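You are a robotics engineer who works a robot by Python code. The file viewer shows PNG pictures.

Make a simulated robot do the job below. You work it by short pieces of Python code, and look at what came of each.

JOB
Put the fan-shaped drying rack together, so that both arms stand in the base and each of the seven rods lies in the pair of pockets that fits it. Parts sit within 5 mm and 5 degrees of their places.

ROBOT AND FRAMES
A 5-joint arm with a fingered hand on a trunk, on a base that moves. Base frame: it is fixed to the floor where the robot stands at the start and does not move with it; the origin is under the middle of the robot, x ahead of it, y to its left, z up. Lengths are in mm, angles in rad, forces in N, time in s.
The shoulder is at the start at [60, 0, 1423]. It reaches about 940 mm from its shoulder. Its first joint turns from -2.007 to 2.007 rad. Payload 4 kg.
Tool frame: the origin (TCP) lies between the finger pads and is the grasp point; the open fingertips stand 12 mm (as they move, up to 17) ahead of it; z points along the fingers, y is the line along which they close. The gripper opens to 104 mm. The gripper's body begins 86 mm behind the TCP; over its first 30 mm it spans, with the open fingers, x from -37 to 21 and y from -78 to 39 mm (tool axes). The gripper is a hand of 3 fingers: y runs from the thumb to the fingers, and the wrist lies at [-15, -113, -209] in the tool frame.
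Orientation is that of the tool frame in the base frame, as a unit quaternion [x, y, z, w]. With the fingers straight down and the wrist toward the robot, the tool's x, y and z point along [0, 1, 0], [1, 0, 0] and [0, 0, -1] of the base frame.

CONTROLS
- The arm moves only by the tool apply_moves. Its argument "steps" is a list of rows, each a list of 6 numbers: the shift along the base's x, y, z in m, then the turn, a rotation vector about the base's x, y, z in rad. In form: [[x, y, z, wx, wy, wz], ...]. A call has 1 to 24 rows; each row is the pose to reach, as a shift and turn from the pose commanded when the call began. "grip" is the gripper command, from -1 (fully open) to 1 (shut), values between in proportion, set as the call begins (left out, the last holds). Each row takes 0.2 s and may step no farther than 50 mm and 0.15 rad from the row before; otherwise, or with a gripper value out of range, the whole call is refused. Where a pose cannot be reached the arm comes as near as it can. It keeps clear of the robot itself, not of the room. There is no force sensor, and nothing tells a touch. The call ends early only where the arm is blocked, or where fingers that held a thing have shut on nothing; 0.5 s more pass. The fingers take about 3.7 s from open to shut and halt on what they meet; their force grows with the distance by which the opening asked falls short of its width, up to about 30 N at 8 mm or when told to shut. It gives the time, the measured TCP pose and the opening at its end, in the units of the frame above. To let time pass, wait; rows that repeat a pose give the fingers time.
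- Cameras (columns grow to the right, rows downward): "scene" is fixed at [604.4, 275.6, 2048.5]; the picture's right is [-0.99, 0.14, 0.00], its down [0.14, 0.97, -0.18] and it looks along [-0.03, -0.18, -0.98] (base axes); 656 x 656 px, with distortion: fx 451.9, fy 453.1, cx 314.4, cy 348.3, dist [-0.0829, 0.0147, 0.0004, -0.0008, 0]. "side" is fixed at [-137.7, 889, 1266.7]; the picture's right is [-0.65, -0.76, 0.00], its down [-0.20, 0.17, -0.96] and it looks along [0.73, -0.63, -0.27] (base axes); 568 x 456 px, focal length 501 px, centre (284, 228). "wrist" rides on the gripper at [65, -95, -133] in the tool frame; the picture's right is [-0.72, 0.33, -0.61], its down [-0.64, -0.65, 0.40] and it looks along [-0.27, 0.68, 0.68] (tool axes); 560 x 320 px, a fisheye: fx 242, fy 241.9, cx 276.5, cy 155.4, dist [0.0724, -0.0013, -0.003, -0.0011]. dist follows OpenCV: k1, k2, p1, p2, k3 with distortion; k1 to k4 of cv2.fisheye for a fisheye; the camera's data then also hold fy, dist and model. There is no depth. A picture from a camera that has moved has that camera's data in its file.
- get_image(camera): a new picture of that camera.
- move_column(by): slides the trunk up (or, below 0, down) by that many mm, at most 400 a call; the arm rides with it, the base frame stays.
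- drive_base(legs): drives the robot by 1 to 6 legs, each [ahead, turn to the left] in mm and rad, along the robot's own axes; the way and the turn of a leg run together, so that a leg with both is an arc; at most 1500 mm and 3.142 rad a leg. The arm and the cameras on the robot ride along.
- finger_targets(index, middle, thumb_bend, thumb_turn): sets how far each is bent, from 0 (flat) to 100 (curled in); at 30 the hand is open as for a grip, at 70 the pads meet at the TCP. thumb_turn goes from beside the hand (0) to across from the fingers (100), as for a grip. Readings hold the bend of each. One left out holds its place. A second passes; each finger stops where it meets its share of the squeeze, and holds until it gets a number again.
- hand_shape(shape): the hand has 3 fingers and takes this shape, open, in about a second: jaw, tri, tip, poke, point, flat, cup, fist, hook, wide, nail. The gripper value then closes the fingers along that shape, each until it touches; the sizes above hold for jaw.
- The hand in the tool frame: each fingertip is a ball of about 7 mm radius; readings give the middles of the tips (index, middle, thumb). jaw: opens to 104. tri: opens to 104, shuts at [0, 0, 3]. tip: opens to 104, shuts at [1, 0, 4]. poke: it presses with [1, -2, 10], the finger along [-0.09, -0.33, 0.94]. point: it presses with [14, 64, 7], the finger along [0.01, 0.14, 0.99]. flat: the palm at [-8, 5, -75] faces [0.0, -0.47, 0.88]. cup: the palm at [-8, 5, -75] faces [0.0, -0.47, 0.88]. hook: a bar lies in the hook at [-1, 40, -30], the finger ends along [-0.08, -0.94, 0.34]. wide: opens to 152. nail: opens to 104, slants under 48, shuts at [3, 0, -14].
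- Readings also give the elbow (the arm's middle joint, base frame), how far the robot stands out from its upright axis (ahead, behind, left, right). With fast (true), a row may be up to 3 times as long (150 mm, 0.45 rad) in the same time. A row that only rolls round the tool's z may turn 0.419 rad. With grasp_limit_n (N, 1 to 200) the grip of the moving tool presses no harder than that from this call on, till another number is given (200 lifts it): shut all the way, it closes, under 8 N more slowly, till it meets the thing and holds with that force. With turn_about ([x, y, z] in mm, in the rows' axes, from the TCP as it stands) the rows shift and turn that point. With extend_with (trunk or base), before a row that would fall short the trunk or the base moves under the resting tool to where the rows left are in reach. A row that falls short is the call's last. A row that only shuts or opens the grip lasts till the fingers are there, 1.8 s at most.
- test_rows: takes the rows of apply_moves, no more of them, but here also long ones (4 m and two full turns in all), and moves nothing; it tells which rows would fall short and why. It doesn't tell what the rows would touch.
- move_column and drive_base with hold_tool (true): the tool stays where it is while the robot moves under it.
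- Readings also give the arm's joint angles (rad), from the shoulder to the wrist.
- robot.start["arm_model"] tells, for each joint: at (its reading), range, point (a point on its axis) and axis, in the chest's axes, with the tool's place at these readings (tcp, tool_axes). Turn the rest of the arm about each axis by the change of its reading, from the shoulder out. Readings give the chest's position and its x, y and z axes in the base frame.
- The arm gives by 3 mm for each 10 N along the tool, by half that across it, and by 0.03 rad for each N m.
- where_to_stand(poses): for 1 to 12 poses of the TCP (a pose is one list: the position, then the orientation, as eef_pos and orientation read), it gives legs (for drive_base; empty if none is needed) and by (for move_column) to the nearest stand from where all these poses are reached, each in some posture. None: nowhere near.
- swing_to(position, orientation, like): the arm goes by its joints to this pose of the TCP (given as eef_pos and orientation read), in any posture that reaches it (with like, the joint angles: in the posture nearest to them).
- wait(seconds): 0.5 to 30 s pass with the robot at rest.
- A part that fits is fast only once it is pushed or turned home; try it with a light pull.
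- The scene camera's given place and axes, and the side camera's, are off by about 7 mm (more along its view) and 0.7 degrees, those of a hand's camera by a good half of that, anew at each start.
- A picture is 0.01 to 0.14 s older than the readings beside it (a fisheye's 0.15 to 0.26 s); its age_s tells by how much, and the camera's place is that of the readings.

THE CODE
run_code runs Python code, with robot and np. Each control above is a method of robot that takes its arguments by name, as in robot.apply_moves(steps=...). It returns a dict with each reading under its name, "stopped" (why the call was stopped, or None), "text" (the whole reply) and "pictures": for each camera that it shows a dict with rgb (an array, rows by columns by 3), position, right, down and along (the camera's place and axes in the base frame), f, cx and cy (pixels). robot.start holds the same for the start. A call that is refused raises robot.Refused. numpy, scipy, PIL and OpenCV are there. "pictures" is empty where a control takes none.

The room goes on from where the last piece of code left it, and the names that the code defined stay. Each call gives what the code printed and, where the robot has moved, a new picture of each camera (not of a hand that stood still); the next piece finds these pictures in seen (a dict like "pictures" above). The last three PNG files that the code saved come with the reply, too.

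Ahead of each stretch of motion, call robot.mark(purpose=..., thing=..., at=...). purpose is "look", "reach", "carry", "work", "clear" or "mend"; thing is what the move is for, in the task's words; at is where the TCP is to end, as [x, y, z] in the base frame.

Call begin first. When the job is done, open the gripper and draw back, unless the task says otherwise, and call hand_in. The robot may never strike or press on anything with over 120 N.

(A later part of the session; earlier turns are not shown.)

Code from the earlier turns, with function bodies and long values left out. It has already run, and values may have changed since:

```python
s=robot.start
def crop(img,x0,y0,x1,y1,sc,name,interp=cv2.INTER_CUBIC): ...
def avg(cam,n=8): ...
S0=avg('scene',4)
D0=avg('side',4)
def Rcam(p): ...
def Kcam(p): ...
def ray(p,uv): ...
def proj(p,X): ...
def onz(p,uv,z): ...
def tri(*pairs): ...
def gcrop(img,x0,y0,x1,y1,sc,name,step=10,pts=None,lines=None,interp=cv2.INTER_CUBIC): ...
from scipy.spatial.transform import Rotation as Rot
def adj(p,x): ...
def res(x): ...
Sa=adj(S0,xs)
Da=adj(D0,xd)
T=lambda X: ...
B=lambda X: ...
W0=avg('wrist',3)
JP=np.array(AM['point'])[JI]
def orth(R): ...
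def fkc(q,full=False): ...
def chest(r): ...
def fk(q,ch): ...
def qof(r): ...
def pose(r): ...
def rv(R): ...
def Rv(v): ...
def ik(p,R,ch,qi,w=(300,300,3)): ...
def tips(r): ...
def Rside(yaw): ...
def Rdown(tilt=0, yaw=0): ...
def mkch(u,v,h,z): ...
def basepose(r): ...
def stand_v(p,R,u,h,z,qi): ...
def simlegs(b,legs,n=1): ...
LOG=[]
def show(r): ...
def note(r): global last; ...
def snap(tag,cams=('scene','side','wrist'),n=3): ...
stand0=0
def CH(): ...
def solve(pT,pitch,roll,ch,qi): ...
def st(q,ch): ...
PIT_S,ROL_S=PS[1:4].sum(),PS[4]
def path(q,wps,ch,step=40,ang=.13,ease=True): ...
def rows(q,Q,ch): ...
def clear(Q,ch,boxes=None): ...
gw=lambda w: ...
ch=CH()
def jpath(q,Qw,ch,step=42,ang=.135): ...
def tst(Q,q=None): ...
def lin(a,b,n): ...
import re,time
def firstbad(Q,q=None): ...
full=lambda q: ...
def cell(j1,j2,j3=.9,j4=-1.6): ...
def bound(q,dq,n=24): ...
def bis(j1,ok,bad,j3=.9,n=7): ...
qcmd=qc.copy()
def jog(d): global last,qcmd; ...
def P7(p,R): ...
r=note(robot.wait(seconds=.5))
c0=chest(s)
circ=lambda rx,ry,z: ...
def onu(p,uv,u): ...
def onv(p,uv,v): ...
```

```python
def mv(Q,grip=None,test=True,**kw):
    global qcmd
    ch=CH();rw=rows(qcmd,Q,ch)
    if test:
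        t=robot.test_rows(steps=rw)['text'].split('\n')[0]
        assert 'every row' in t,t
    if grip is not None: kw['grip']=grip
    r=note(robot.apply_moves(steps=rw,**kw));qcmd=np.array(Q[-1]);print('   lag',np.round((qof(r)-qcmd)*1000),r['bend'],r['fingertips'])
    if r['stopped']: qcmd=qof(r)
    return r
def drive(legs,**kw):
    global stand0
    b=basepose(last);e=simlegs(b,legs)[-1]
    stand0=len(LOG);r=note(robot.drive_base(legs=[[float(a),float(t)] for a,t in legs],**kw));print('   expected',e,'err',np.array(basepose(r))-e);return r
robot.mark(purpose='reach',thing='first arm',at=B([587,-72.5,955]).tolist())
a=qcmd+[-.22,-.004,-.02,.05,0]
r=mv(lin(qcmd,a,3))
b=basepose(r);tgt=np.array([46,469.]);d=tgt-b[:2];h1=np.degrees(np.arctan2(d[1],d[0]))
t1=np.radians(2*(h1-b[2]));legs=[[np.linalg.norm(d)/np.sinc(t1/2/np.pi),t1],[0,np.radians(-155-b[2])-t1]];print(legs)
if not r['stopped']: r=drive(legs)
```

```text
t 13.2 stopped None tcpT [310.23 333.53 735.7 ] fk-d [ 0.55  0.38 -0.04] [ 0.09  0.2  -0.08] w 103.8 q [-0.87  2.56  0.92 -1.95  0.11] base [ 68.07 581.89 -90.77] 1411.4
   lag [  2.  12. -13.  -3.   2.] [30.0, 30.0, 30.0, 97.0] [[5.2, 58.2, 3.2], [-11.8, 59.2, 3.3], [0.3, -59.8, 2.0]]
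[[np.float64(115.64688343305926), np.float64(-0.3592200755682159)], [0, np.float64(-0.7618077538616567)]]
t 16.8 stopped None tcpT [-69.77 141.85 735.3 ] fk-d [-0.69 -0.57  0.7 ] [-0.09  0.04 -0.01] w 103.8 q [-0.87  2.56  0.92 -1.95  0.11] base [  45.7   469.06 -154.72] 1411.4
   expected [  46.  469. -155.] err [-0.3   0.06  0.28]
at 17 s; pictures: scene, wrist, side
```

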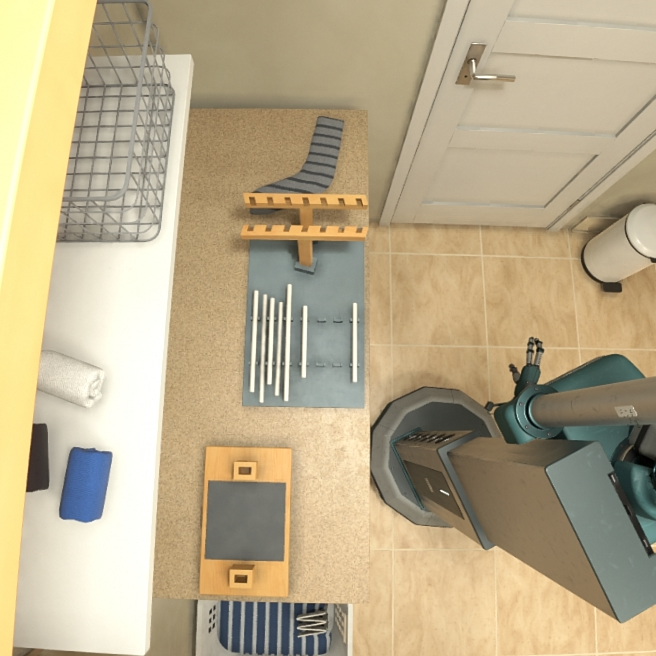

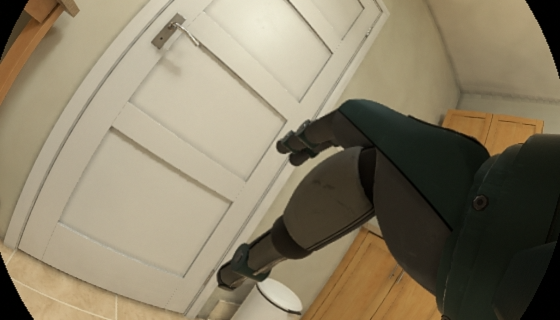

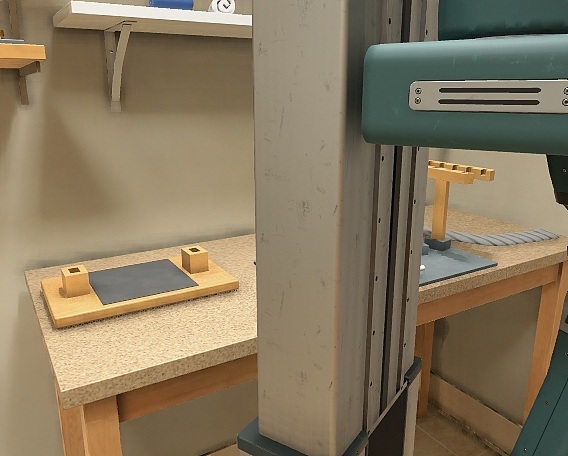

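```python
snap('turned',cams=('wrist',));qcmd=qof(last)
qa=np.array([-1.18,2.5,.75,-1.62,.6]);qb=np.array([-1.27,2.35,.45,-1.23,1.571])
Q=jpath(qcmd,[qa,qb],CH());print(len(Q),clear(Q,CH()))
r=mv(Q,grip=0.)
qcmd=qof(r);ch=CH()
for d in (-.1,.03,.1,.2):
    q=qcmd+[0,d,0,0,0];print(d,round(np.linalg.norm(fk(q,ch)[0]-fk(qcmd,ch)[0]),1),tst(lin(qcmd,q,1),qcmd)[:110])
if not r['stopped']:
    r=note(robot.move_column(by=65));print(r['text'])
```

```text
13 {'table': 246, 'heads': 353, 'shelf': 814, 'shelf2': 954}
t 20.4 stopped None tcpT [ 110.72 -151.73  838.7 ] fk-d [-1.13  0.91  0.75] [0.   0.06 0.01] w 50.5 q [-1.27  2.36  0.44 -1.22  1.57] base [  45.5   469.02 -154.67] 1411.4
   lag [  3.   6. -12.   7.   2.] [50.0, 50.0, 51.0, 100.0] [[5.8, 32.9, 3.7], [-10.5, 32.5, 4.3], [0.3, -34.1, 2.8]]
-0.1 83.2 would fall short: row 1 (row 1: the arm would meet the robot's body; short by 63.0 mm and 0.07 rad; the last p
0.03 25.0 would fall short: row 1 (row 1: the arm would meet the robot's body; short by 11.0 mm and 0.017 rad; the last 
0.1 83.2 would fall short: row 1 (row 1: the arm would meet the robot's body; short by 62.0 mm and 0.07 rad; the last p
0.2 166.2 would fall short: row 1 (row 1: the arm would meet the robot's body; short by 123.0 mm and 0.157 rad; the last
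t 21.6 stopped the arm was blocked (arm near the robot's body); the commanded pose is now the measured one tcpT [ 111.86 -150.63  855.  ] fk-d [-0.16 -1.55  1.15] [-0.06  0.06  0.12] w 50.5 q [-1.27  2.4   0.35 -1.18  1.57] base [  46.28  468.64 -154.67] 1430.4
time: 21.6
eef_pos: [85.9, -166.8, 855.0]
orientation: [0.628, -0.324, 0.63, 0.323]
width: 50.5
shape: jaw
bend: [50.0, 50.0, 51.0, 100.0]
fingertips: [[5.8, 32.9, 3.7], [-10.5, 32.5, 4.3], [0.3, -34.1, 2.8]]
joint angles: [-1.269, 2.403, 0.0, 0.347, 0.0, -1.18, 1.573]
elbow: [57.5, 237.8, 1152.6]
trunk travel left (down, up): [-942.0, 48.0]
robot x, y, heading: [122.1, 457.4, -2.864]
stands out: [286.0, 286.0, 614.0, 326.0]
chest position: [121.8, 454.9, 1430.4]
chest axes: [[-0.9614, -0.2753, 0.0001], [0.2753, -0.9614, -0.0001], [0.0001, -0.0001, 1.0]]
stopped: the arm was blocked (arm near the robot's body); the commanded pose is now the measured one
at 22 s; pictures: scene, wrist, side
```

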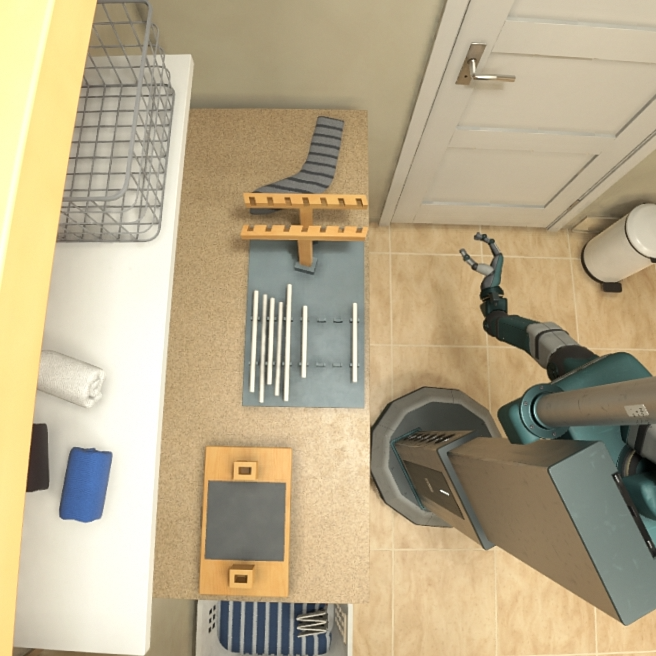

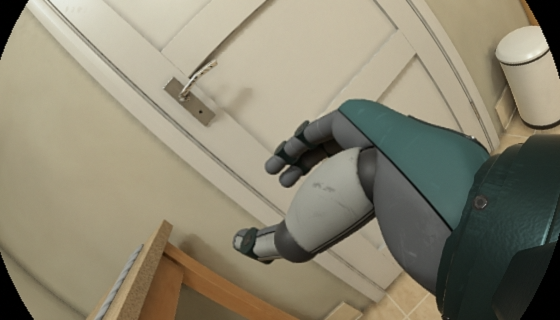

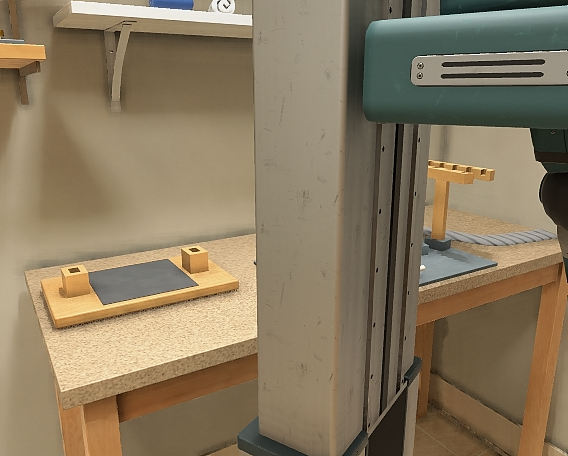

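```python
snap('unf',cams=('scene','wrist'))
def swing(q):
    global qcmd
    p,R=fk(np.array(q),CH())
    try:
        r=note(robot.swing_to(position=p.tolist(),orientation=Rot.from_matrix(R).as_quat().tolist(),like=full(q)));print('   lag',np.round((qof(r)-q)*1000));qcmd=qof(r);return r
    except robot.Refused as e: print('refused',e)
qcmd=qof(last)
r=swing([-1.27,2.39,.06,-.88,1.571])
```

```text
refused it found no way there; nothing moved
at 22 s; pictures: scene, wrist, side
```

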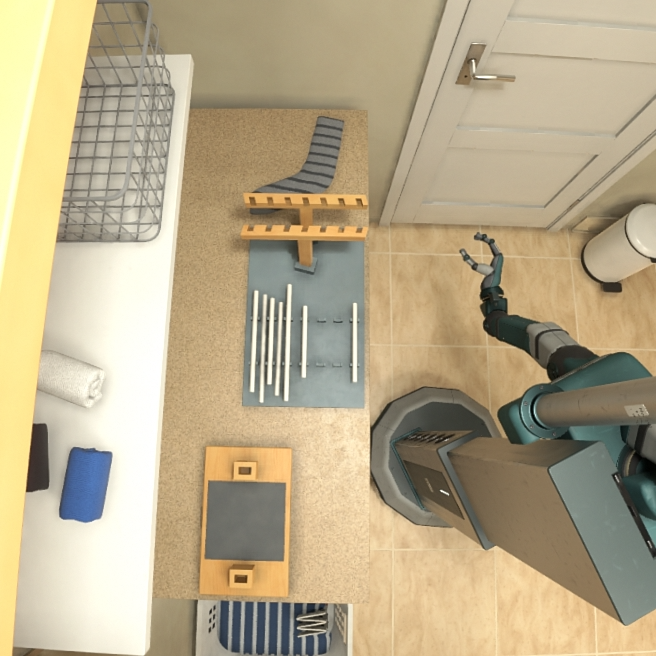

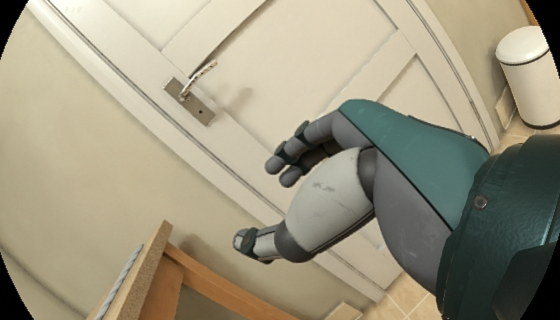

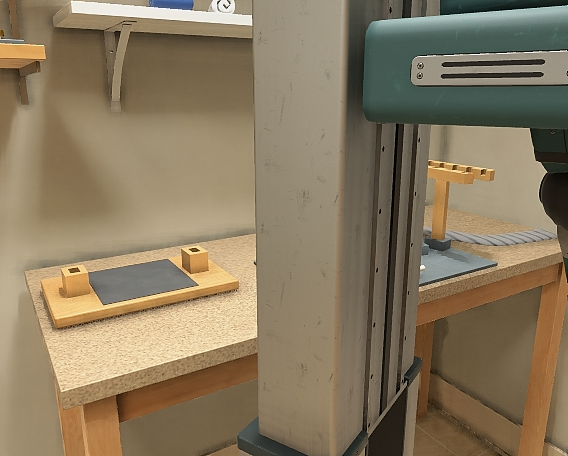

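```python
ch=CH()
def wr(q):
    w=fkc(q,True)[2];d=w[3]-w[1];return np.array([np.hypot(d[0],d[1]),d[2],np.linalg.norm(d)])
print(qcmd,wr(qcmd))
for j2 in (2.40,2.34):
  for j3 in (.25,.2,.15,.1,.06,.035):
    q=np.array([-1.27,j2,j3,PIT_S-j2-j3,1.571])
    print(j2,j3,wr(q),'|',tst(lin(qcmd,q,12),qcmd)[-210:-70] or 'ok','|',tst([q],qcmd)[:150])
```

```text
[-1.27  2.4   0.35 -1.18  1.57] [ 370.83 -589.69  696.6 ]
2.4 0.25 [ 402.11 -570.56  698.02] | : row 6 (row 6: the arm would meet the robot's body; short by 5.0 mm and 0.0 rad; another posture of the arm reaches the last pose; with ext | every row is in reach
2.4 0.2 [ 416.61 -560.18  698.11] | ok | every row is in reach
2.4 0.15 [ 430.57 -549.09  697.77] | ok | would fall short: row 1 (row 1: the arm would meet the robot's body; short by 18.0 mm and 0.0 rad; another posture of the arm reaches the last pose; w
2.4 0.1 [ 443.95 -537.31  696.99] |  12: the arm would meet the robot's body; short by 7.0 mm and 0.0 rad; the last pose is in reach with the trunk moved by -100.0 mm; with ext | would fall short: row 1 (row 1: the arm would meet the robot's body; short by 52.0 mm and 0.0 rad; the last pose is in reach with the trunk moved by -
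2.4 0.06 [ 454.23 -527.41  696.05] | w 9: the arm would meet the robot's body; short by 4.0 mm and 0.0 rad; the last pose is in reach with the trunk moved by -100.0 mm; with ext | would fall short: row 1 (row 1: the arm would meet the robot's body; short by 72.0 mm and 0.0 rad; the last pose is in reach with the trunk moved by -
2.4 0.035 [ 460.44 -521.03  695.32] | 10: the arm would meet the robot's body; short by 10.0 mm and 0.0 rad; the last pose is in reach with the trunk moved by -100.0 mm; with ext | would fall short: row 1 (row 1: the arm would meet the robot's body; short by 83.0 mm and 0.0 rad; the last pose is in reach with the trunk moved by -
2.34 0.25 [ 435.6  -545.42  698.02] | ok | would fall short: row 1 (row 1: the arm would meet the robot's body; short by 27.0 mm and 0.0 rad; another posture of the arm reaches the last pose; w
2.34 0.2 [ 449.45 -534.19  698.11] | ok | would fall short: row 1 (row 1: the arm would meet the robot's body; short by 56.0 mm and 0.0 rad; the last pose is in reach with the trunk moved by -
2.34 0.15 [ 462.72 -522.28  697.77] | ok | would fall short: row 1 (row 1: the arm would meet the robot's body; short by 79.0 mm and 0.0 rad; the last pose is in reach with the trunk moved by -
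2.34 0.1 [ 475.37 -509.72  696.99] | ok | would fall short: row 1 (row 1: the arm would meet the robot's body; short by 101.0 mm and 0.0 rad; the last pose is in reach with the trunk moved by 
2.34 0.06 [ 485.04 -499.23  696.05] | ok | would fall short: row 1 (row 1: the arm would meet the robot's body; short by 118.0 mm and 0.0 rad; the last pose is in reach with the trunk moved by 
2.34 0.035 [ 490.86 -492.48  695.32] | ok | would fall short: row 1 (row 1: the arm would meet the robot's body; short by 129.0 mm and 0.0 rad; the last pose is in reach with the trunk moved by
at 22 s; pictures: scene, wrist, side
```

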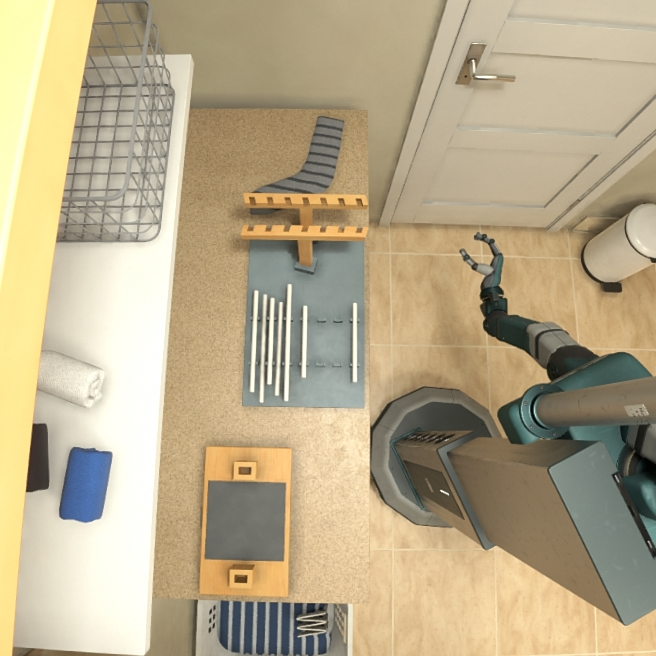

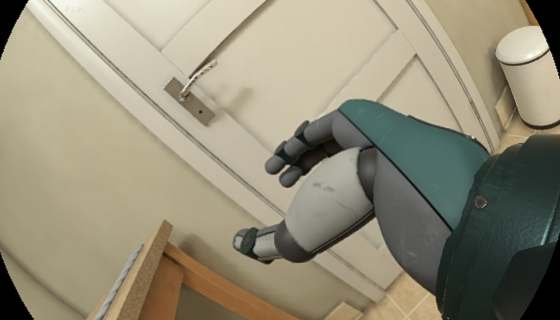

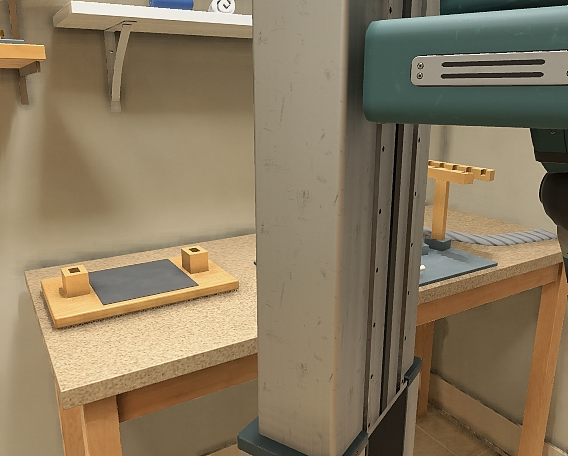

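```python
def col(by):
    global qcmd,stand0
    w0=wr(qof(last));z0=last['chest position'][2]
    r=note(robot.move_column(by=float(by)));qcmd=qof(r);print('   dz',round(r['chest position'][2]-z0,1),'dw',wr(qcmd)-w0,qcmd.tolist(),r['trunk travel left (down, up)']);return r
r=col(12)
```

```text
t 22.3 stopped None tcpT [ 111.96 -151.22  866.6 ] fk-d [-0.92 -0.96 -1.13] [-0.02  0.07  0.01] w 50.5 q [-1.27  2.4   0.35 -1.18  1.57] base [  45.67  468.04 -154.67] 1440.1
   dz 9.7 dw [-0.63 -0.34 -0.05] [-1.269, 2.403, 0.349, -1.182, 1.571] [-954.0, 36.0]
at 22 s; pictures: scene, wrist, side
```

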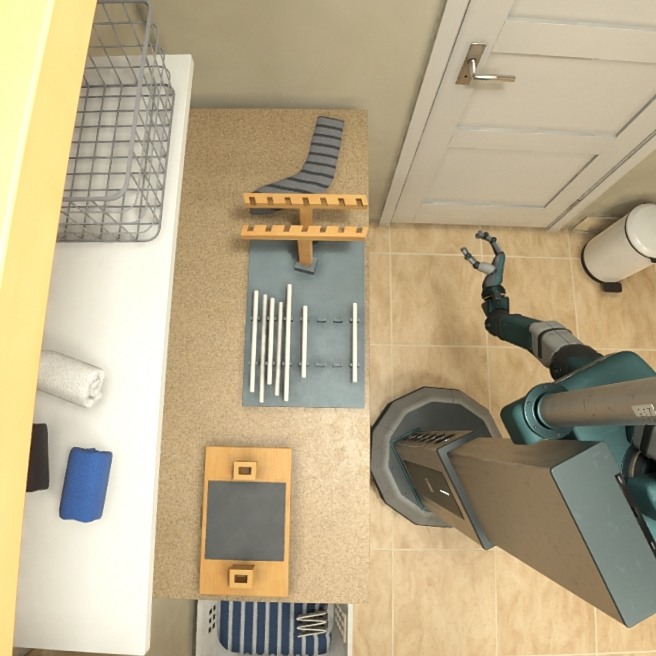

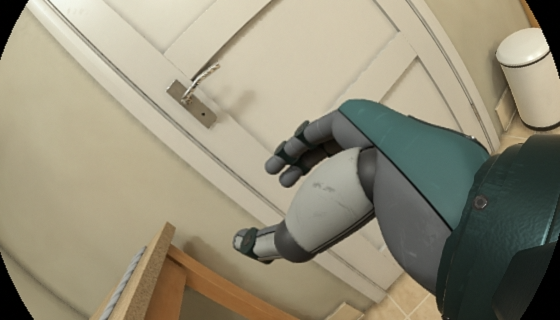

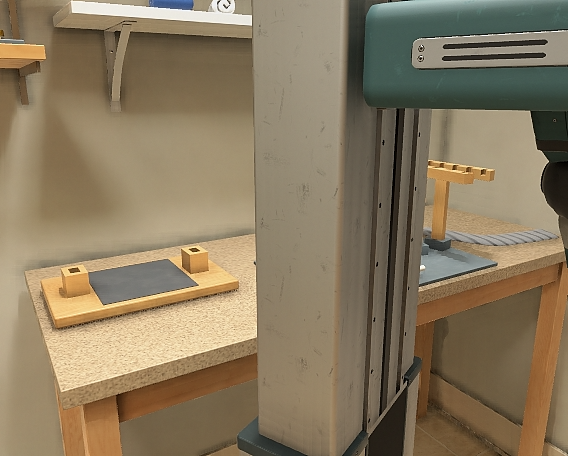

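```python
qcmd=qof(last);ch=CH()
L1=np.linalg.norm(JP[2]-JP[1]);L2=np.linalg.norm(JP[3]-JP[2])
j3s=np.linspace(0,.4,4001);J3S=j3s[np.argmax([wr(np.array([0,2.4,a,0,0]))[2] for a in j3s])];print(L1,L2,J3S)
def polar(q):
    w=wr(q);return np.array([q[0],np.arctan2(w[0],-w[1]),w[2],q[1:4].sum(),q[4]])
def fkp(x,ch):  # J1, wrist angle from plumb, wrist distance, pitch, roll
    q=np.array([x[0],2.4,J3S,0,x[4]]);q[1]+=polar(q)[1]-x[1];q[3]=x[3]-q[1]-q[2]
    p,R,w=fkc(q,True);d=w[3]-w[1];n=np.linalg.norm(d)
    return ch[0]+ch[1]@(p+d/n*(x[2]-n)),ch[1]@R
def rowsp(x0,X,ch):
    p,R=fkp(x0,ch);return [np.r_[(fkp(a,ch)[0]-p)/1000,rv(fkp(a,ch)[1]@R.T)].tolist() for a in X]
qt=np.array([-1.27,2.36,.06,PIT_S-2.42,1.571]);x0=polar(qcmd)
Q=lin(qcmd,qt,8);X=[polar(a)+[0,0,.5*np.exp(-((a[2]-J3S-.02)/.05)**2),0,0] for a in Q];print(x0,np.array(X))
rw=rowsp(x0,X,ch);t=robot.test_rows(steps=rw)['text'];print(t)
if 'every row' in t:
    r=note(robot.apply_moves(steps=rw,grip=.55));qcmd=qof(r);print(qcmd.tolist(),wr(qcmd),r['bend'],r['fingertips'])
```

```text
341.5154608506034 356.61612414471676 0.2144
[ -1.27   0.56 696.55   1.57   1.57] [[ -1.27   0.58 697.33   1.57   1.57]
 [ -1.27   0.61 698.04   1.57   1.57]
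 [ -1.27   0.63 698.56   1.57   1.57]
 [ -1.27   0.66 698.47   1.57   1.57]
 [ -1.27   0.68 698.03   1.57   1.57]
 [ -1.27   0.7  697.55   1.57   1.57]
 [ -1.27   0.73 696.91   1.57   1.57]
 [ -1.27   0.75 696.05   1.57   1.57]]
every row is in reach
fingertips at the last pose, as now bent (base frame): [[59.0, -294.0, 953.0], [60.0, -294.0, 936.0], [113.0, -254.0, 947.0]]
t 23.2 stopped None tcpT [ 114.96 -171.3   878.4 ] fk-d [-1.03 -2.   -1.11] [ 0.03 -0.01 -0.06] w 25.4 q [-1.27  2.4   0.29 -1.12  1.57] base [  45.55  468.12 -154.67] 1439.6
[-1.269, 2.396, 0.293, -1.117, 1.573] [ 391.56 -577.34  697.59] [65.0, 62.0, 61.0, 100.0] [[6.1, 15.2, 2.7], [-11.3, 17.9, 2.6], [0.8, -15.2, 3.0]]
at 23 s; pictures: scene, wrist, side
```

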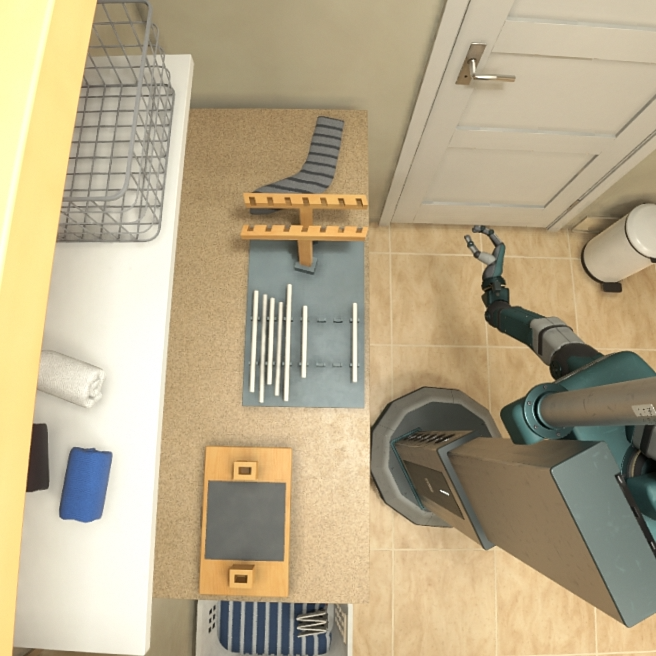

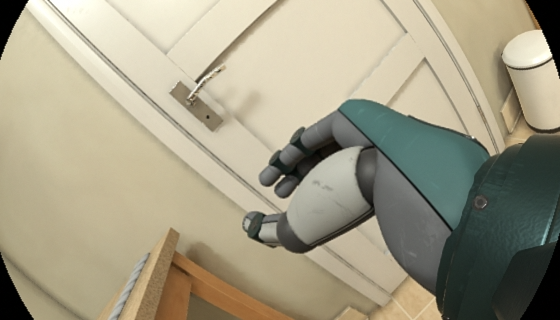

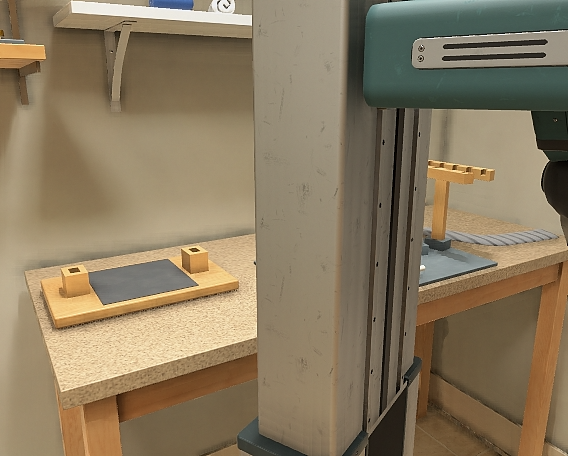

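```python
print(r['text']);snap('close62',cams=('scene','wrist'))
```

```text
time: 23.2
eef_pos: [85.6, -187.7, 878.4]
orientation: [0.629, -0.323, 0.63, 0.322]
width: 25.4
shape: jaw
bend: [65.0, 62.0, 61.0, 100.0]
fingertips: [[6.1, 15.2, 2.7], [-11.3, 17.9, 2.6], [0.8, -15.2, 3.0]]
joint angles: [-1.269, 2.396, 0.0, 0.293, 0.0, -1.117, 1.573]
elbow: [56.8, 239.6, 1166.8]
out of reach, approached as far as the arm can: row 2 (row 2: the arm would meet the robot's body; short by 8.0 mm and 0.0 rad)
joints allow a turn about the tool's z of: [0.0, 0.0]
trunk travel left (down, up): [-954.0, 36.0]
robot x, y, heading: [122.1, 457.4, -2.864]
stands out: [286.0, 286.0, 627.0, 326.0]
chest position: [121.0, 454.5, 1439.6]
chest axes: [[-0.9614, -0.2753, 0.0001], [0.2753, -0.9614, 0.0], [0.0, 0.0, 1.0]]
at 23 s; pictures: none, as the robot has not moved
```

```python
qcmd=qof(last);ch=CH();x0=polar(qcmd);print(x0.round(3).tolist())
def tp(X,x=None):
    t=robot.test_rows(steps=rowsp(polar(qcmd) if x is None else x,X,CH()))['text'].split('\n')[0]
    m=re.search(r'\(row (\d+): ([^;]*); short by ([\d.]+)',t)
    return 'ok' if m is None else 'r%s %s %s'%(m.group(1),m.group(2)[-12:],m.group(3))
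mk=lambda L,o=0:[np.array([x0[0],a,b+o,x0[3],x0[4]]) for a,b in L]
for o in np.arange(-.8,1.01,.2):
    print(round(o,1),tp(mk([(.635,697.9),(.665,698.15),(.69,698.0),(.72,697.3),(.75,696.2),(.78,695.6)],o)),'|',tp(mk([(.645,698.0),(.685,698.15),(.72,697.5),(.75,696.2),(.78,695.6)],o)))
for d in (697,698,700,703,706): print(d,tp(mk([(.66,697.6),(.67,d)])))
```

```text
[-1.269, 0.596, 697.593, 1.572, 1.573]
-0.8 r2 robot's body 12.0 | r2 robot's body 19.0
-0.6 r3 robot's body 17.0 | r2 robot's body 19.0
-0.4 r3 robot's body 17.0 | ok
-0.2 ok | ok
-0.0 ok | ok
0.2 ok | ok
0.4 ok | ok
0.6 ok | ok
0.8 ok | ok
1.0 r6 robot's body 4.0 | ok
697 r2 robot's body 6.0
698 ok
700 ok
703 r2 is stretched 6.0
706 r2 is stretched 9.0
at 23 s; pictures: scene, wrist, side
```

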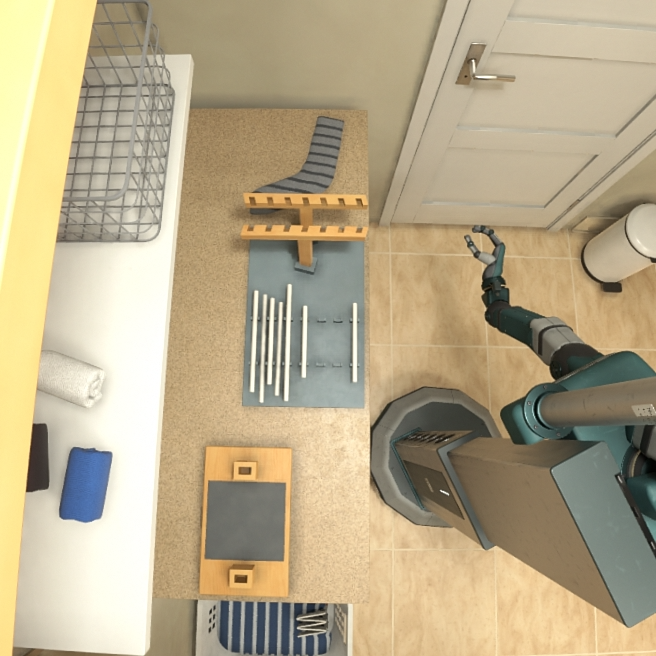

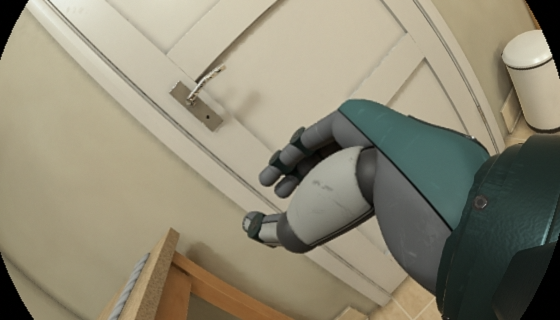

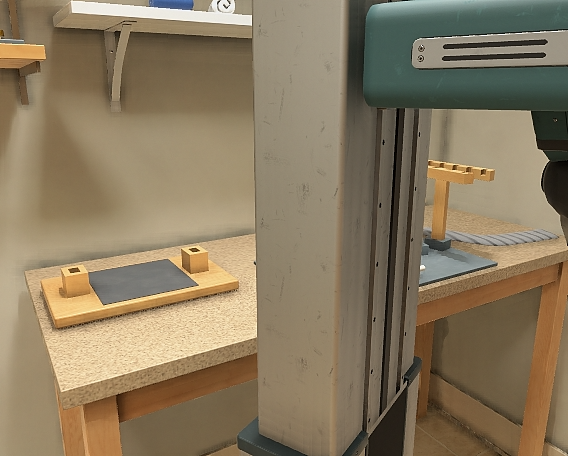

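```python
def short(r):
    return [l for l in r['text'].split('\n') if 'out of reach' in l or 'stopped' in l]
def mvp(X,grip=None,x=None,**kw):
    global qcmd
    rw=rowsp(polar(qcmd) if x is None else x,X,CH())
    if grip is not None: kw['grip']=grip
    r=note(robot.apply_moves(steps=rw,**kw));qcmd=qof(r)
    print('   ',short(r),qcmd.tolist(),'polar err',((polar(qcmd)-X[-1])*[1000,1000,1,1000,1000]).round(1),r['bend'],r['fingertips']);return r
r=mvp(mk([(.645,698.0),(.685,698.15),(.715,697.5)],.15))
```

```text
t 24.1 stopped stopped in row 3: the arm was blocked (arm near the robot's body); the commanded pose is now the measured one tcpT [ 117.12 -193.65  893.5 ] fk-d [-0.19 -1.13 -0.6 ] [0.03 0.07 0.01] w 24.3 q [-1.27  2.36  0.29 -1.08  1.57] base [  45.45  468.1  -154.67] 1439.7
    ["stopped in row 3: the arm was blocked (arm near the robot's body); the commanded pose is now the measured one"] [-1.269, 2.358, 0.293, -1.08, 1.571] polar err [  0.  -81.   -0.1  -1.   -2. ] [61.0, 61.0, 60.0, 100.0] [[6.4, 17.8, 3.8], [-10.6, 19.1, 3.6], [0.0, -19.5, 2.2]]
at 24 s; pictures: scene, wrist, side
```

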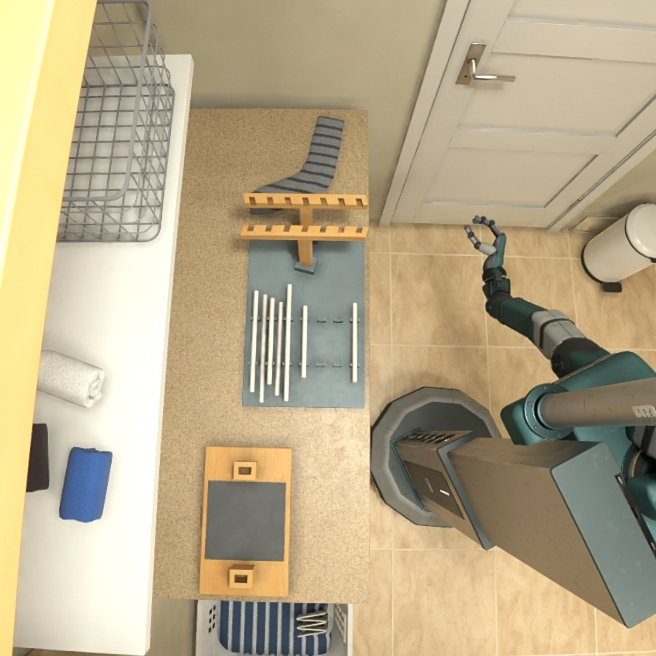

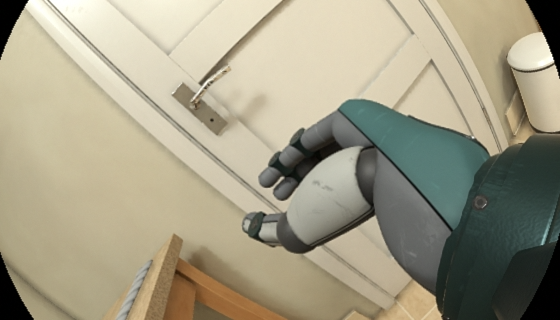

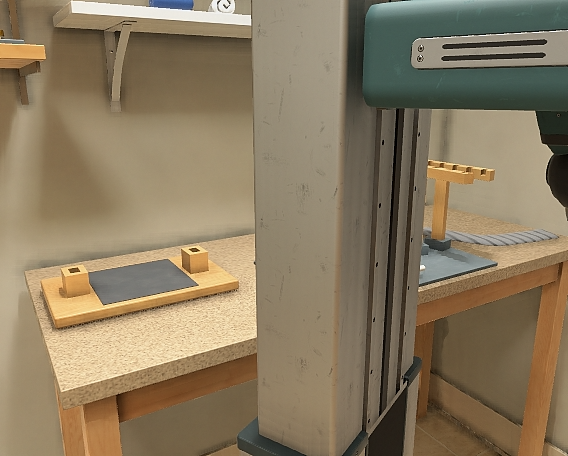

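```python
for i in range(2):
    q=qcmd+[0,-.003,-.025,.028,0]
    print(tp([polar(q)]));r=mvp([polar(q)])
    if short(r): break
```

```text
ok
t 25.6 stopped None tcpT [ 119.1  -203.25  901.1 ] fk-d [-0.89 -0.37 -2.45] [-0.03  0.1  -0.06] w 24.3 q [-1.27  2.37  0.24 -1.04  1.57] base [  45.62  467.73 -154.67] 1439.8
    [] [-1.269, 2.372, 0.236, -1.037, 1.571] polar err [ 0.  -0.7  0.2  0.   0. ] [61.0, 61.0, 60.0, 100.0] [[6.4, 17.8, 3.8], [-10.6, 19.1, 3.6], [0.0, -19.5, 2.2]]
ok
t 26.2 stopped None tcpT [ 120.75 -212.61  908.  ] fk-d [ 0.09  0.44 -2.53] [-0.01 -0.01  0.06] w 24.3 q [-1.27  2.35  0.25 -1.03  1.57] base [  45.75  467.54 -154.67] 1439.8
    [] [-1.271, 2.351, 0.246, -1.026, 1.573] polar err [-2.   0.1 -0.1  0.   2. ] [61.0, 61.0, 60.0, 100.0] [[6.4, 17.8, 3.8], [-10.6, 19.1, 3.6], [0.0, -19.5, 2.2]]
at 26 s; pictures: scene, wrist, side
```

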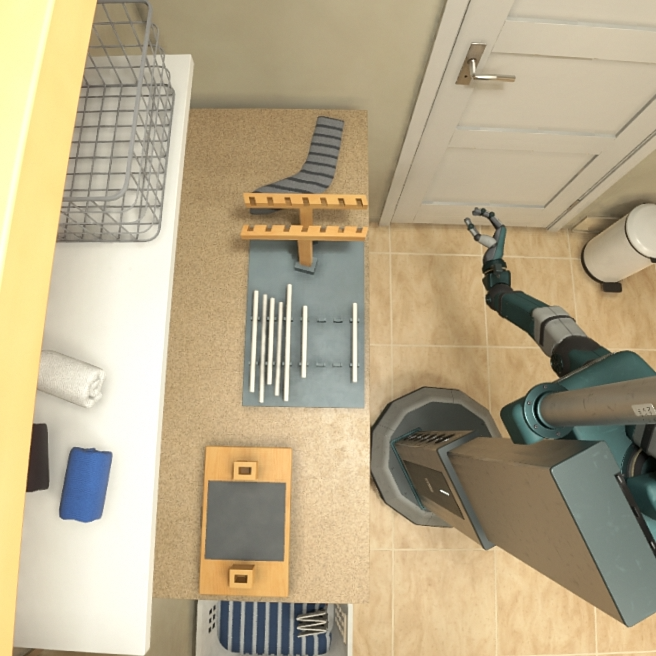

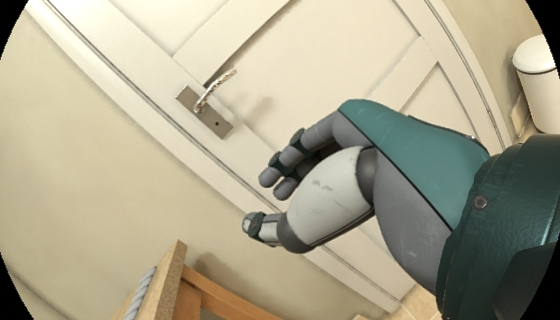

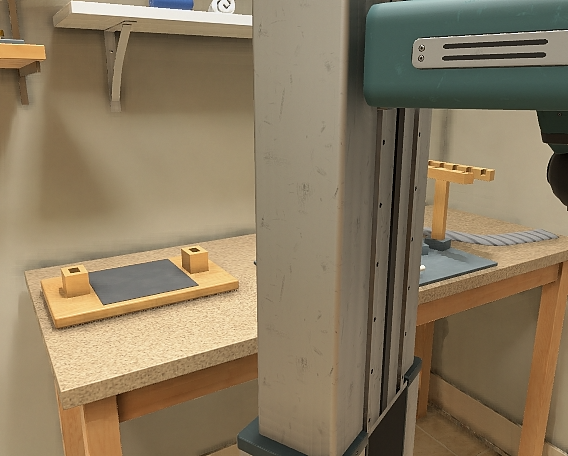

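```python
x0=polar(qcmd);X=[x0+[0,.02,.05,-.12,0],x0+[0,.04,-.2,-.24,0]]
print(tp(X),tp(X+[x0+[0,.07,-1.2,-.3,0],x0+[0,.11,-2.4,-.3,0]]))
r=mvp(X)
```

```text
r2 robot's body 25.0 r2 robot's body 25.0
t 27.1 stopped stopped in row 2: the arm was blocked (arm near the robot's body); the commanded pose is now the measured one tcpT [ 121.99 -217.07  936.8 ] fk-d [-1.61 -1.77 -1.82] [-0.09 -0.   -0.05] w 24.4 q [-1.27  2.34  0.24 -1.1   1.57] base [  45.58  467.92 -154.67] 1440.6
    ["stopped in row 2: the arm was blocked (arm near the robot's body); the commanded pose is now the measured one"] [-1.269, 2.337, 0.241, -1.098, 1.573] polar err [  2.  -23.4   0.2 149.    0. ] [61.0, 61.0, 60.0, 100.0] [[6.4, 17.8, 3.8], [-10.6, 19.1, 3.6], [0.0, -19.5, 2.2]]
at 27 s; pictures: scene, wrist, side
```

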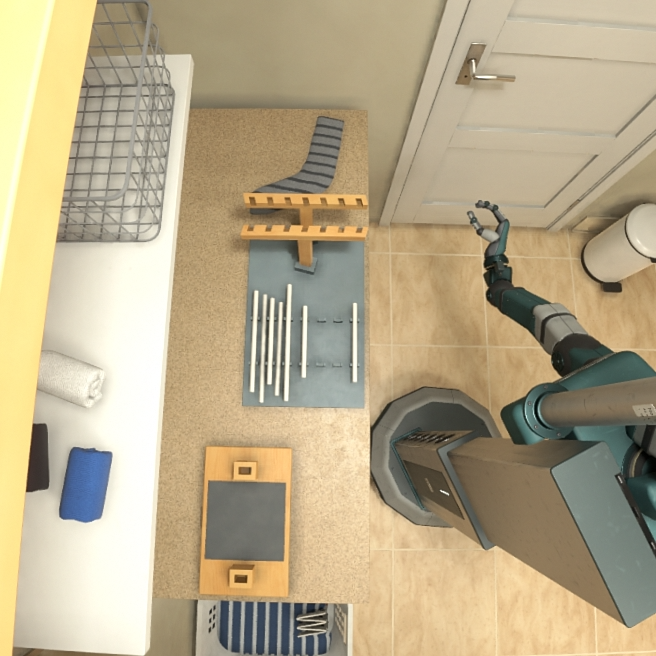

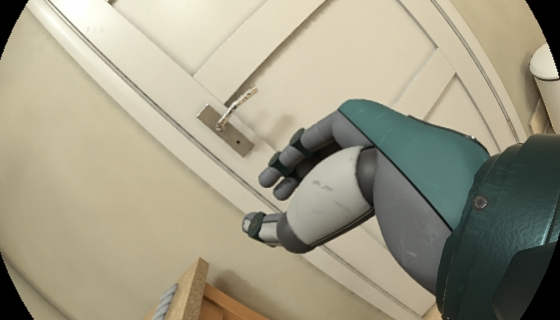

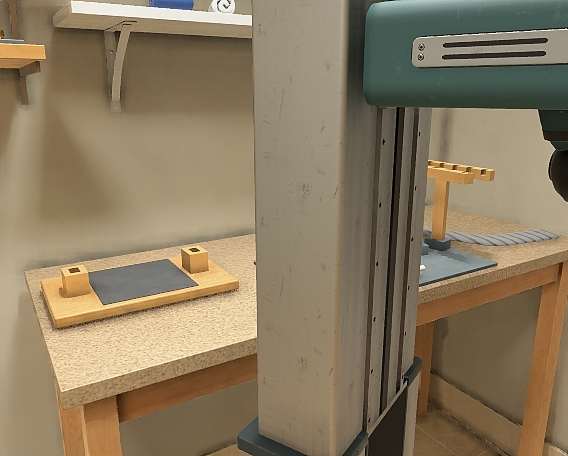

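```python
x0=polar(qcmd);print(x0.round(3).tolist())
def cross(o,dth,dP,n1=4):
    X=[];x=x0.copy();x[2]=698.13+o
    for i in range(n1): x=x+[0,dth,0,dP,0];X.append(x.copy())
    for b in (.04,.07,.10,.13):
        X.append(np.array([x[0],max(x[1],x0[1]+.511*(b+.02)),698.13-87.2*b*b,x[3],x[4]]))
    return X
t0=time.time()
for dP in (-.05,0,.04):
  for dth in (0,.003,.008):
    print(dP,dth,[tp(cross(o,dth,dP))[:12] for o in (0,.2,.5,1,1.5,2,2.7)])
print(time.time()-t0)
```

```text
[-1.269, 0.682, 698.07, 1.48, 1.573]
-0.05 0 ['ok', "r4 robot's b", "r6 robot's b", "r4 robot's b", "r6 robot's b", "r2 robot's b", 'r1 is stretc']
-0.05 0.003 ['ok', "r1 robot's b", "r1 robot's b", "r5 robot's b", "r3 robot's b", "r2 robot's b", 'r1 is stretc']
-0.05 0.008 ["r3 robot's b", "r2 robot's b", "r1 robot's b", "r1 robot's b", "r3 robot's b", "r1 robot's b", "r1 robot's b"]
0 0 ['ok', 'ok', 'ok', "r5 robot's b", 'ok', 'ok', "r6 robot's b"]
0 0.003 ['ok', 'ok', 'ok', 'ok', 'ok', 'r4 is stretc', "r2 robot's b"]
0 0.008 ["r3 robot's b", 'ok', 'ok', 'ok', 'ok', "r2 robot's b", 'r1 is stretc']
0.04 0 ["r6 robot's b", "r4 robot's b", "r2 robot's b", "r1 robot's b", "r2 robot's b", 'r4 is stretc', 'r1 is stretc']
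0.04 0.003 ["r3 robot's b", 'ok', "r2 robot's b", "r1 robot's b", "r1 robot's b", 'ok', 'r1 is stretc']
0.04 0.008 ["r2 robot's b", "r3 robot's b", 'ok', "r1 robot's b", 'r1 is stretc', "r2 robot's b", 'r1 is stretc']
12.95796012878418
at 27 s; pictures: scene, wrist, side
```

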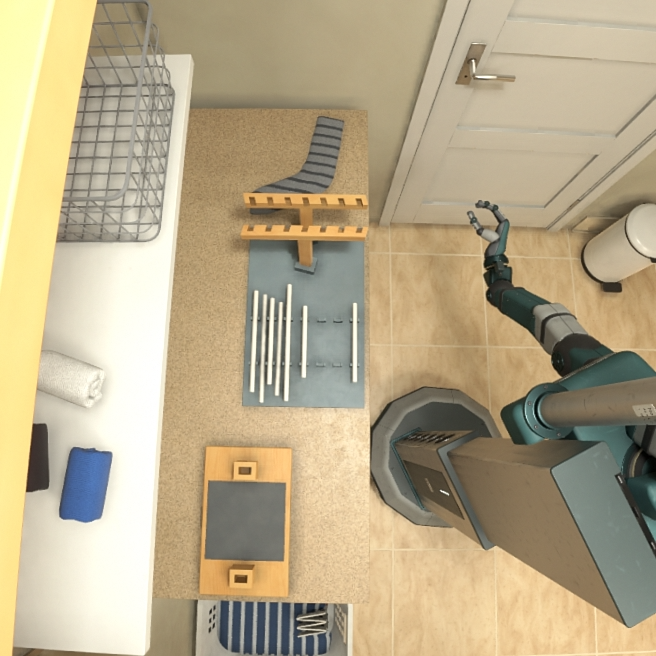

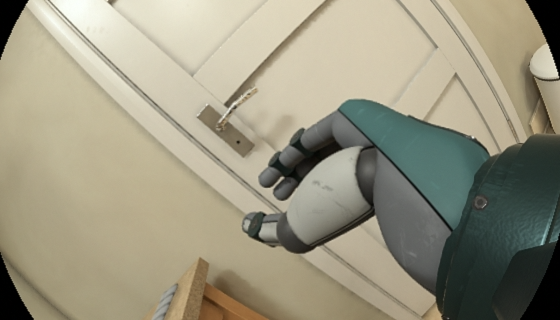

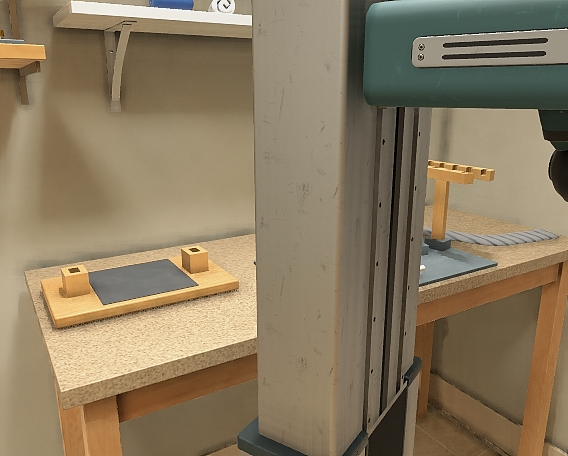

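```python
X=cross(.3,.003,0,3);t=tp(X);print(t)
if t=='ok': r=mvp(X)
```

```text
ok
t 28.6 stopped stopped in row 6: the arm was blocked (arm near the robot's body); the commanded pose is now the measured one tcpT [ 123.42 -230.11  946.  ] fk-d [ 0.16 -1.69 -0.79] [ 0.01  0.05 -0.05] w 24.4 q [-1.27  2.32  0.22 -1.06  1.57] base [  45.6   467.82 -154.67] 1439.9
    ["out of reach, approached as far as the arm can: row 6 (row 6: the arm would meet the robot's body; short by 4.0 mm and 0.0 rad)", "stopped in row 6: the arm was blocked (arm near the robot's body); the commanded pose is now the measured one"] [-1.271, 2.323, 0.22, -1.063, 1.573] polar err [ -2.  -51.9   1.5   0.    0. ] [61.0, 61.0, 60.0, 100.0] [[6.4, 17.8, 3.8], [-10.6, 19.1, 3.6], [0.0, -19.5, 2.2]]
at 29 s; pictures: scene, wrist, side
```

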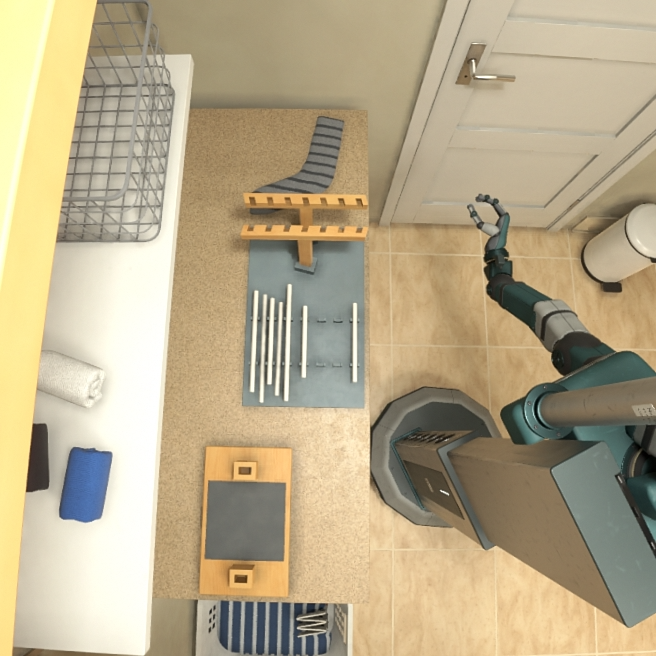

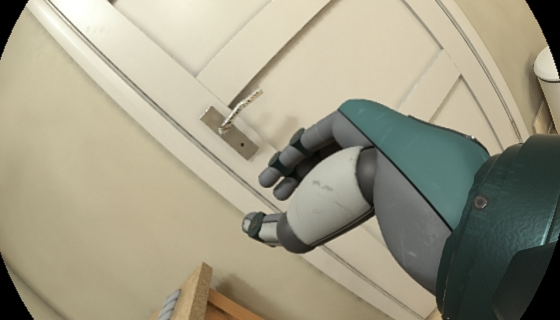

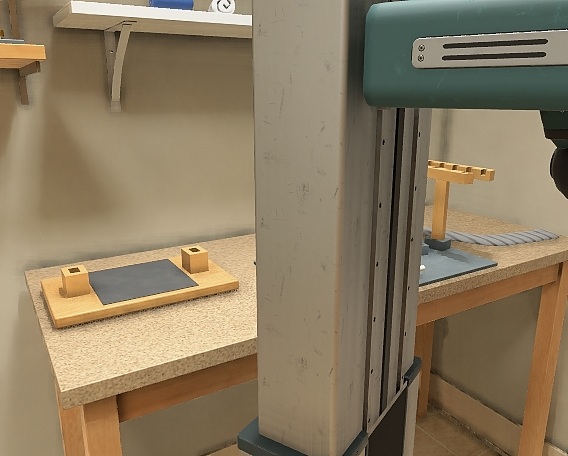

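```python
x0=polar(qcmd);X=[x0+[0,-.005*(i+1),.3,0,0] for i in range(6)];print(tp(X))
r=mvp(X)
```

```text
r4 robot's body 3.0
t 29.9 stopped stopped in row 5: the arm was blocked (arm near the robot's body); the commanded pose is now the measured one tcpT [ 122.93 -222.18  939.9 ] fk-d [-0.49 -1.81 -1.35] [-0.09  0.    0.06] w 24.4 q [-1.27  2.33  0.24 -1.09  1.57] base [  45.6   467.82 -154.67] 1439.8
    ["stopped in row 5: the arm was blocked (arm near the robot's body); the commanded pose is now the measured one"] [-1.271, 2.328, 0.239, -1.087, 1.573] polar err [ 0.  15.3 -0.3 -0.   0. ] [61.0, 61.0, 60.0, 100.0] [[6.4, 17.8, 3.8], [-10.6, 19.1, 3.6], [0.0, -19.5, 2.2]]
at 30 s; pictures: scene, wrist, side
```

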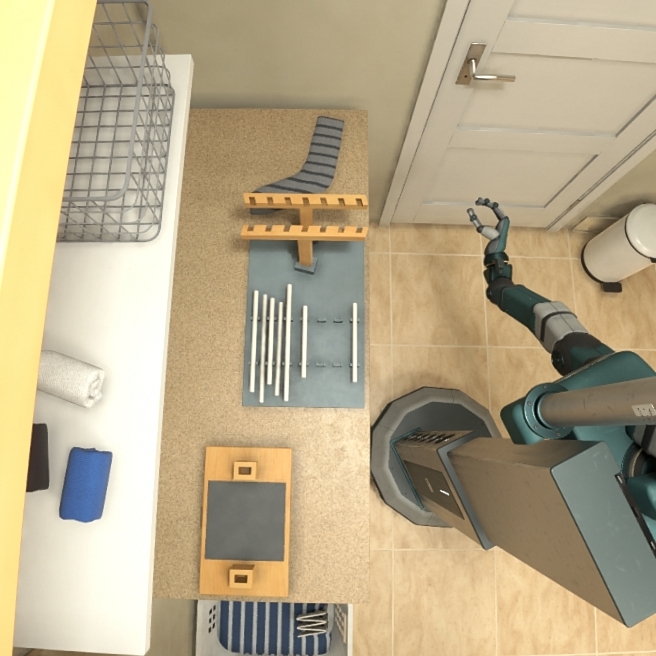

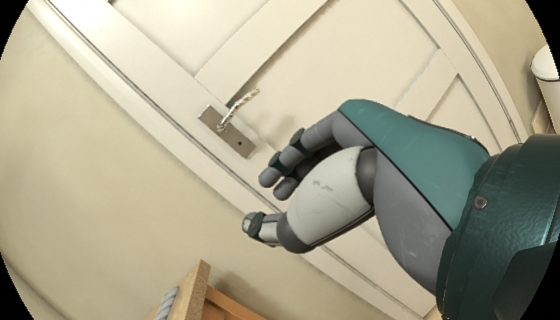

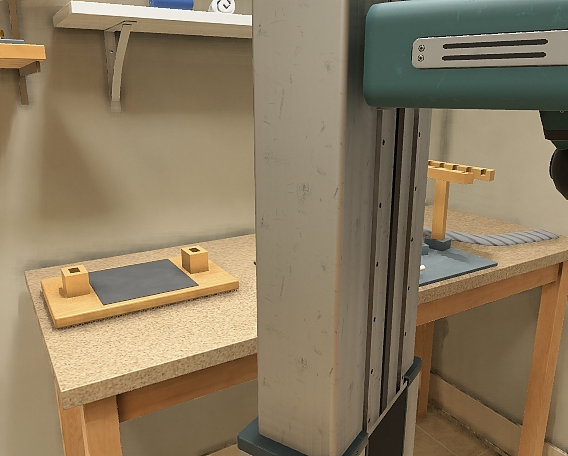

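```python
for j2,j3 in ((2.322,.10),(2.322,.14),(2.315,.07),(2.315,.17),(2.31,.12)):
    r=swing(np.array([-1.27,j2,j3,PIT_S-j2-j3,1.571]))
    if r: print(r['text']);break
```

```text
refused it found no way there; nothing moved
refused it found no way there; nothing moved
refused it found no way there; nothing moved
refused it found no way there; nothing moved
refused it found no way there; nothing moved
at 30 s; pictures: scene, wrist, side
```

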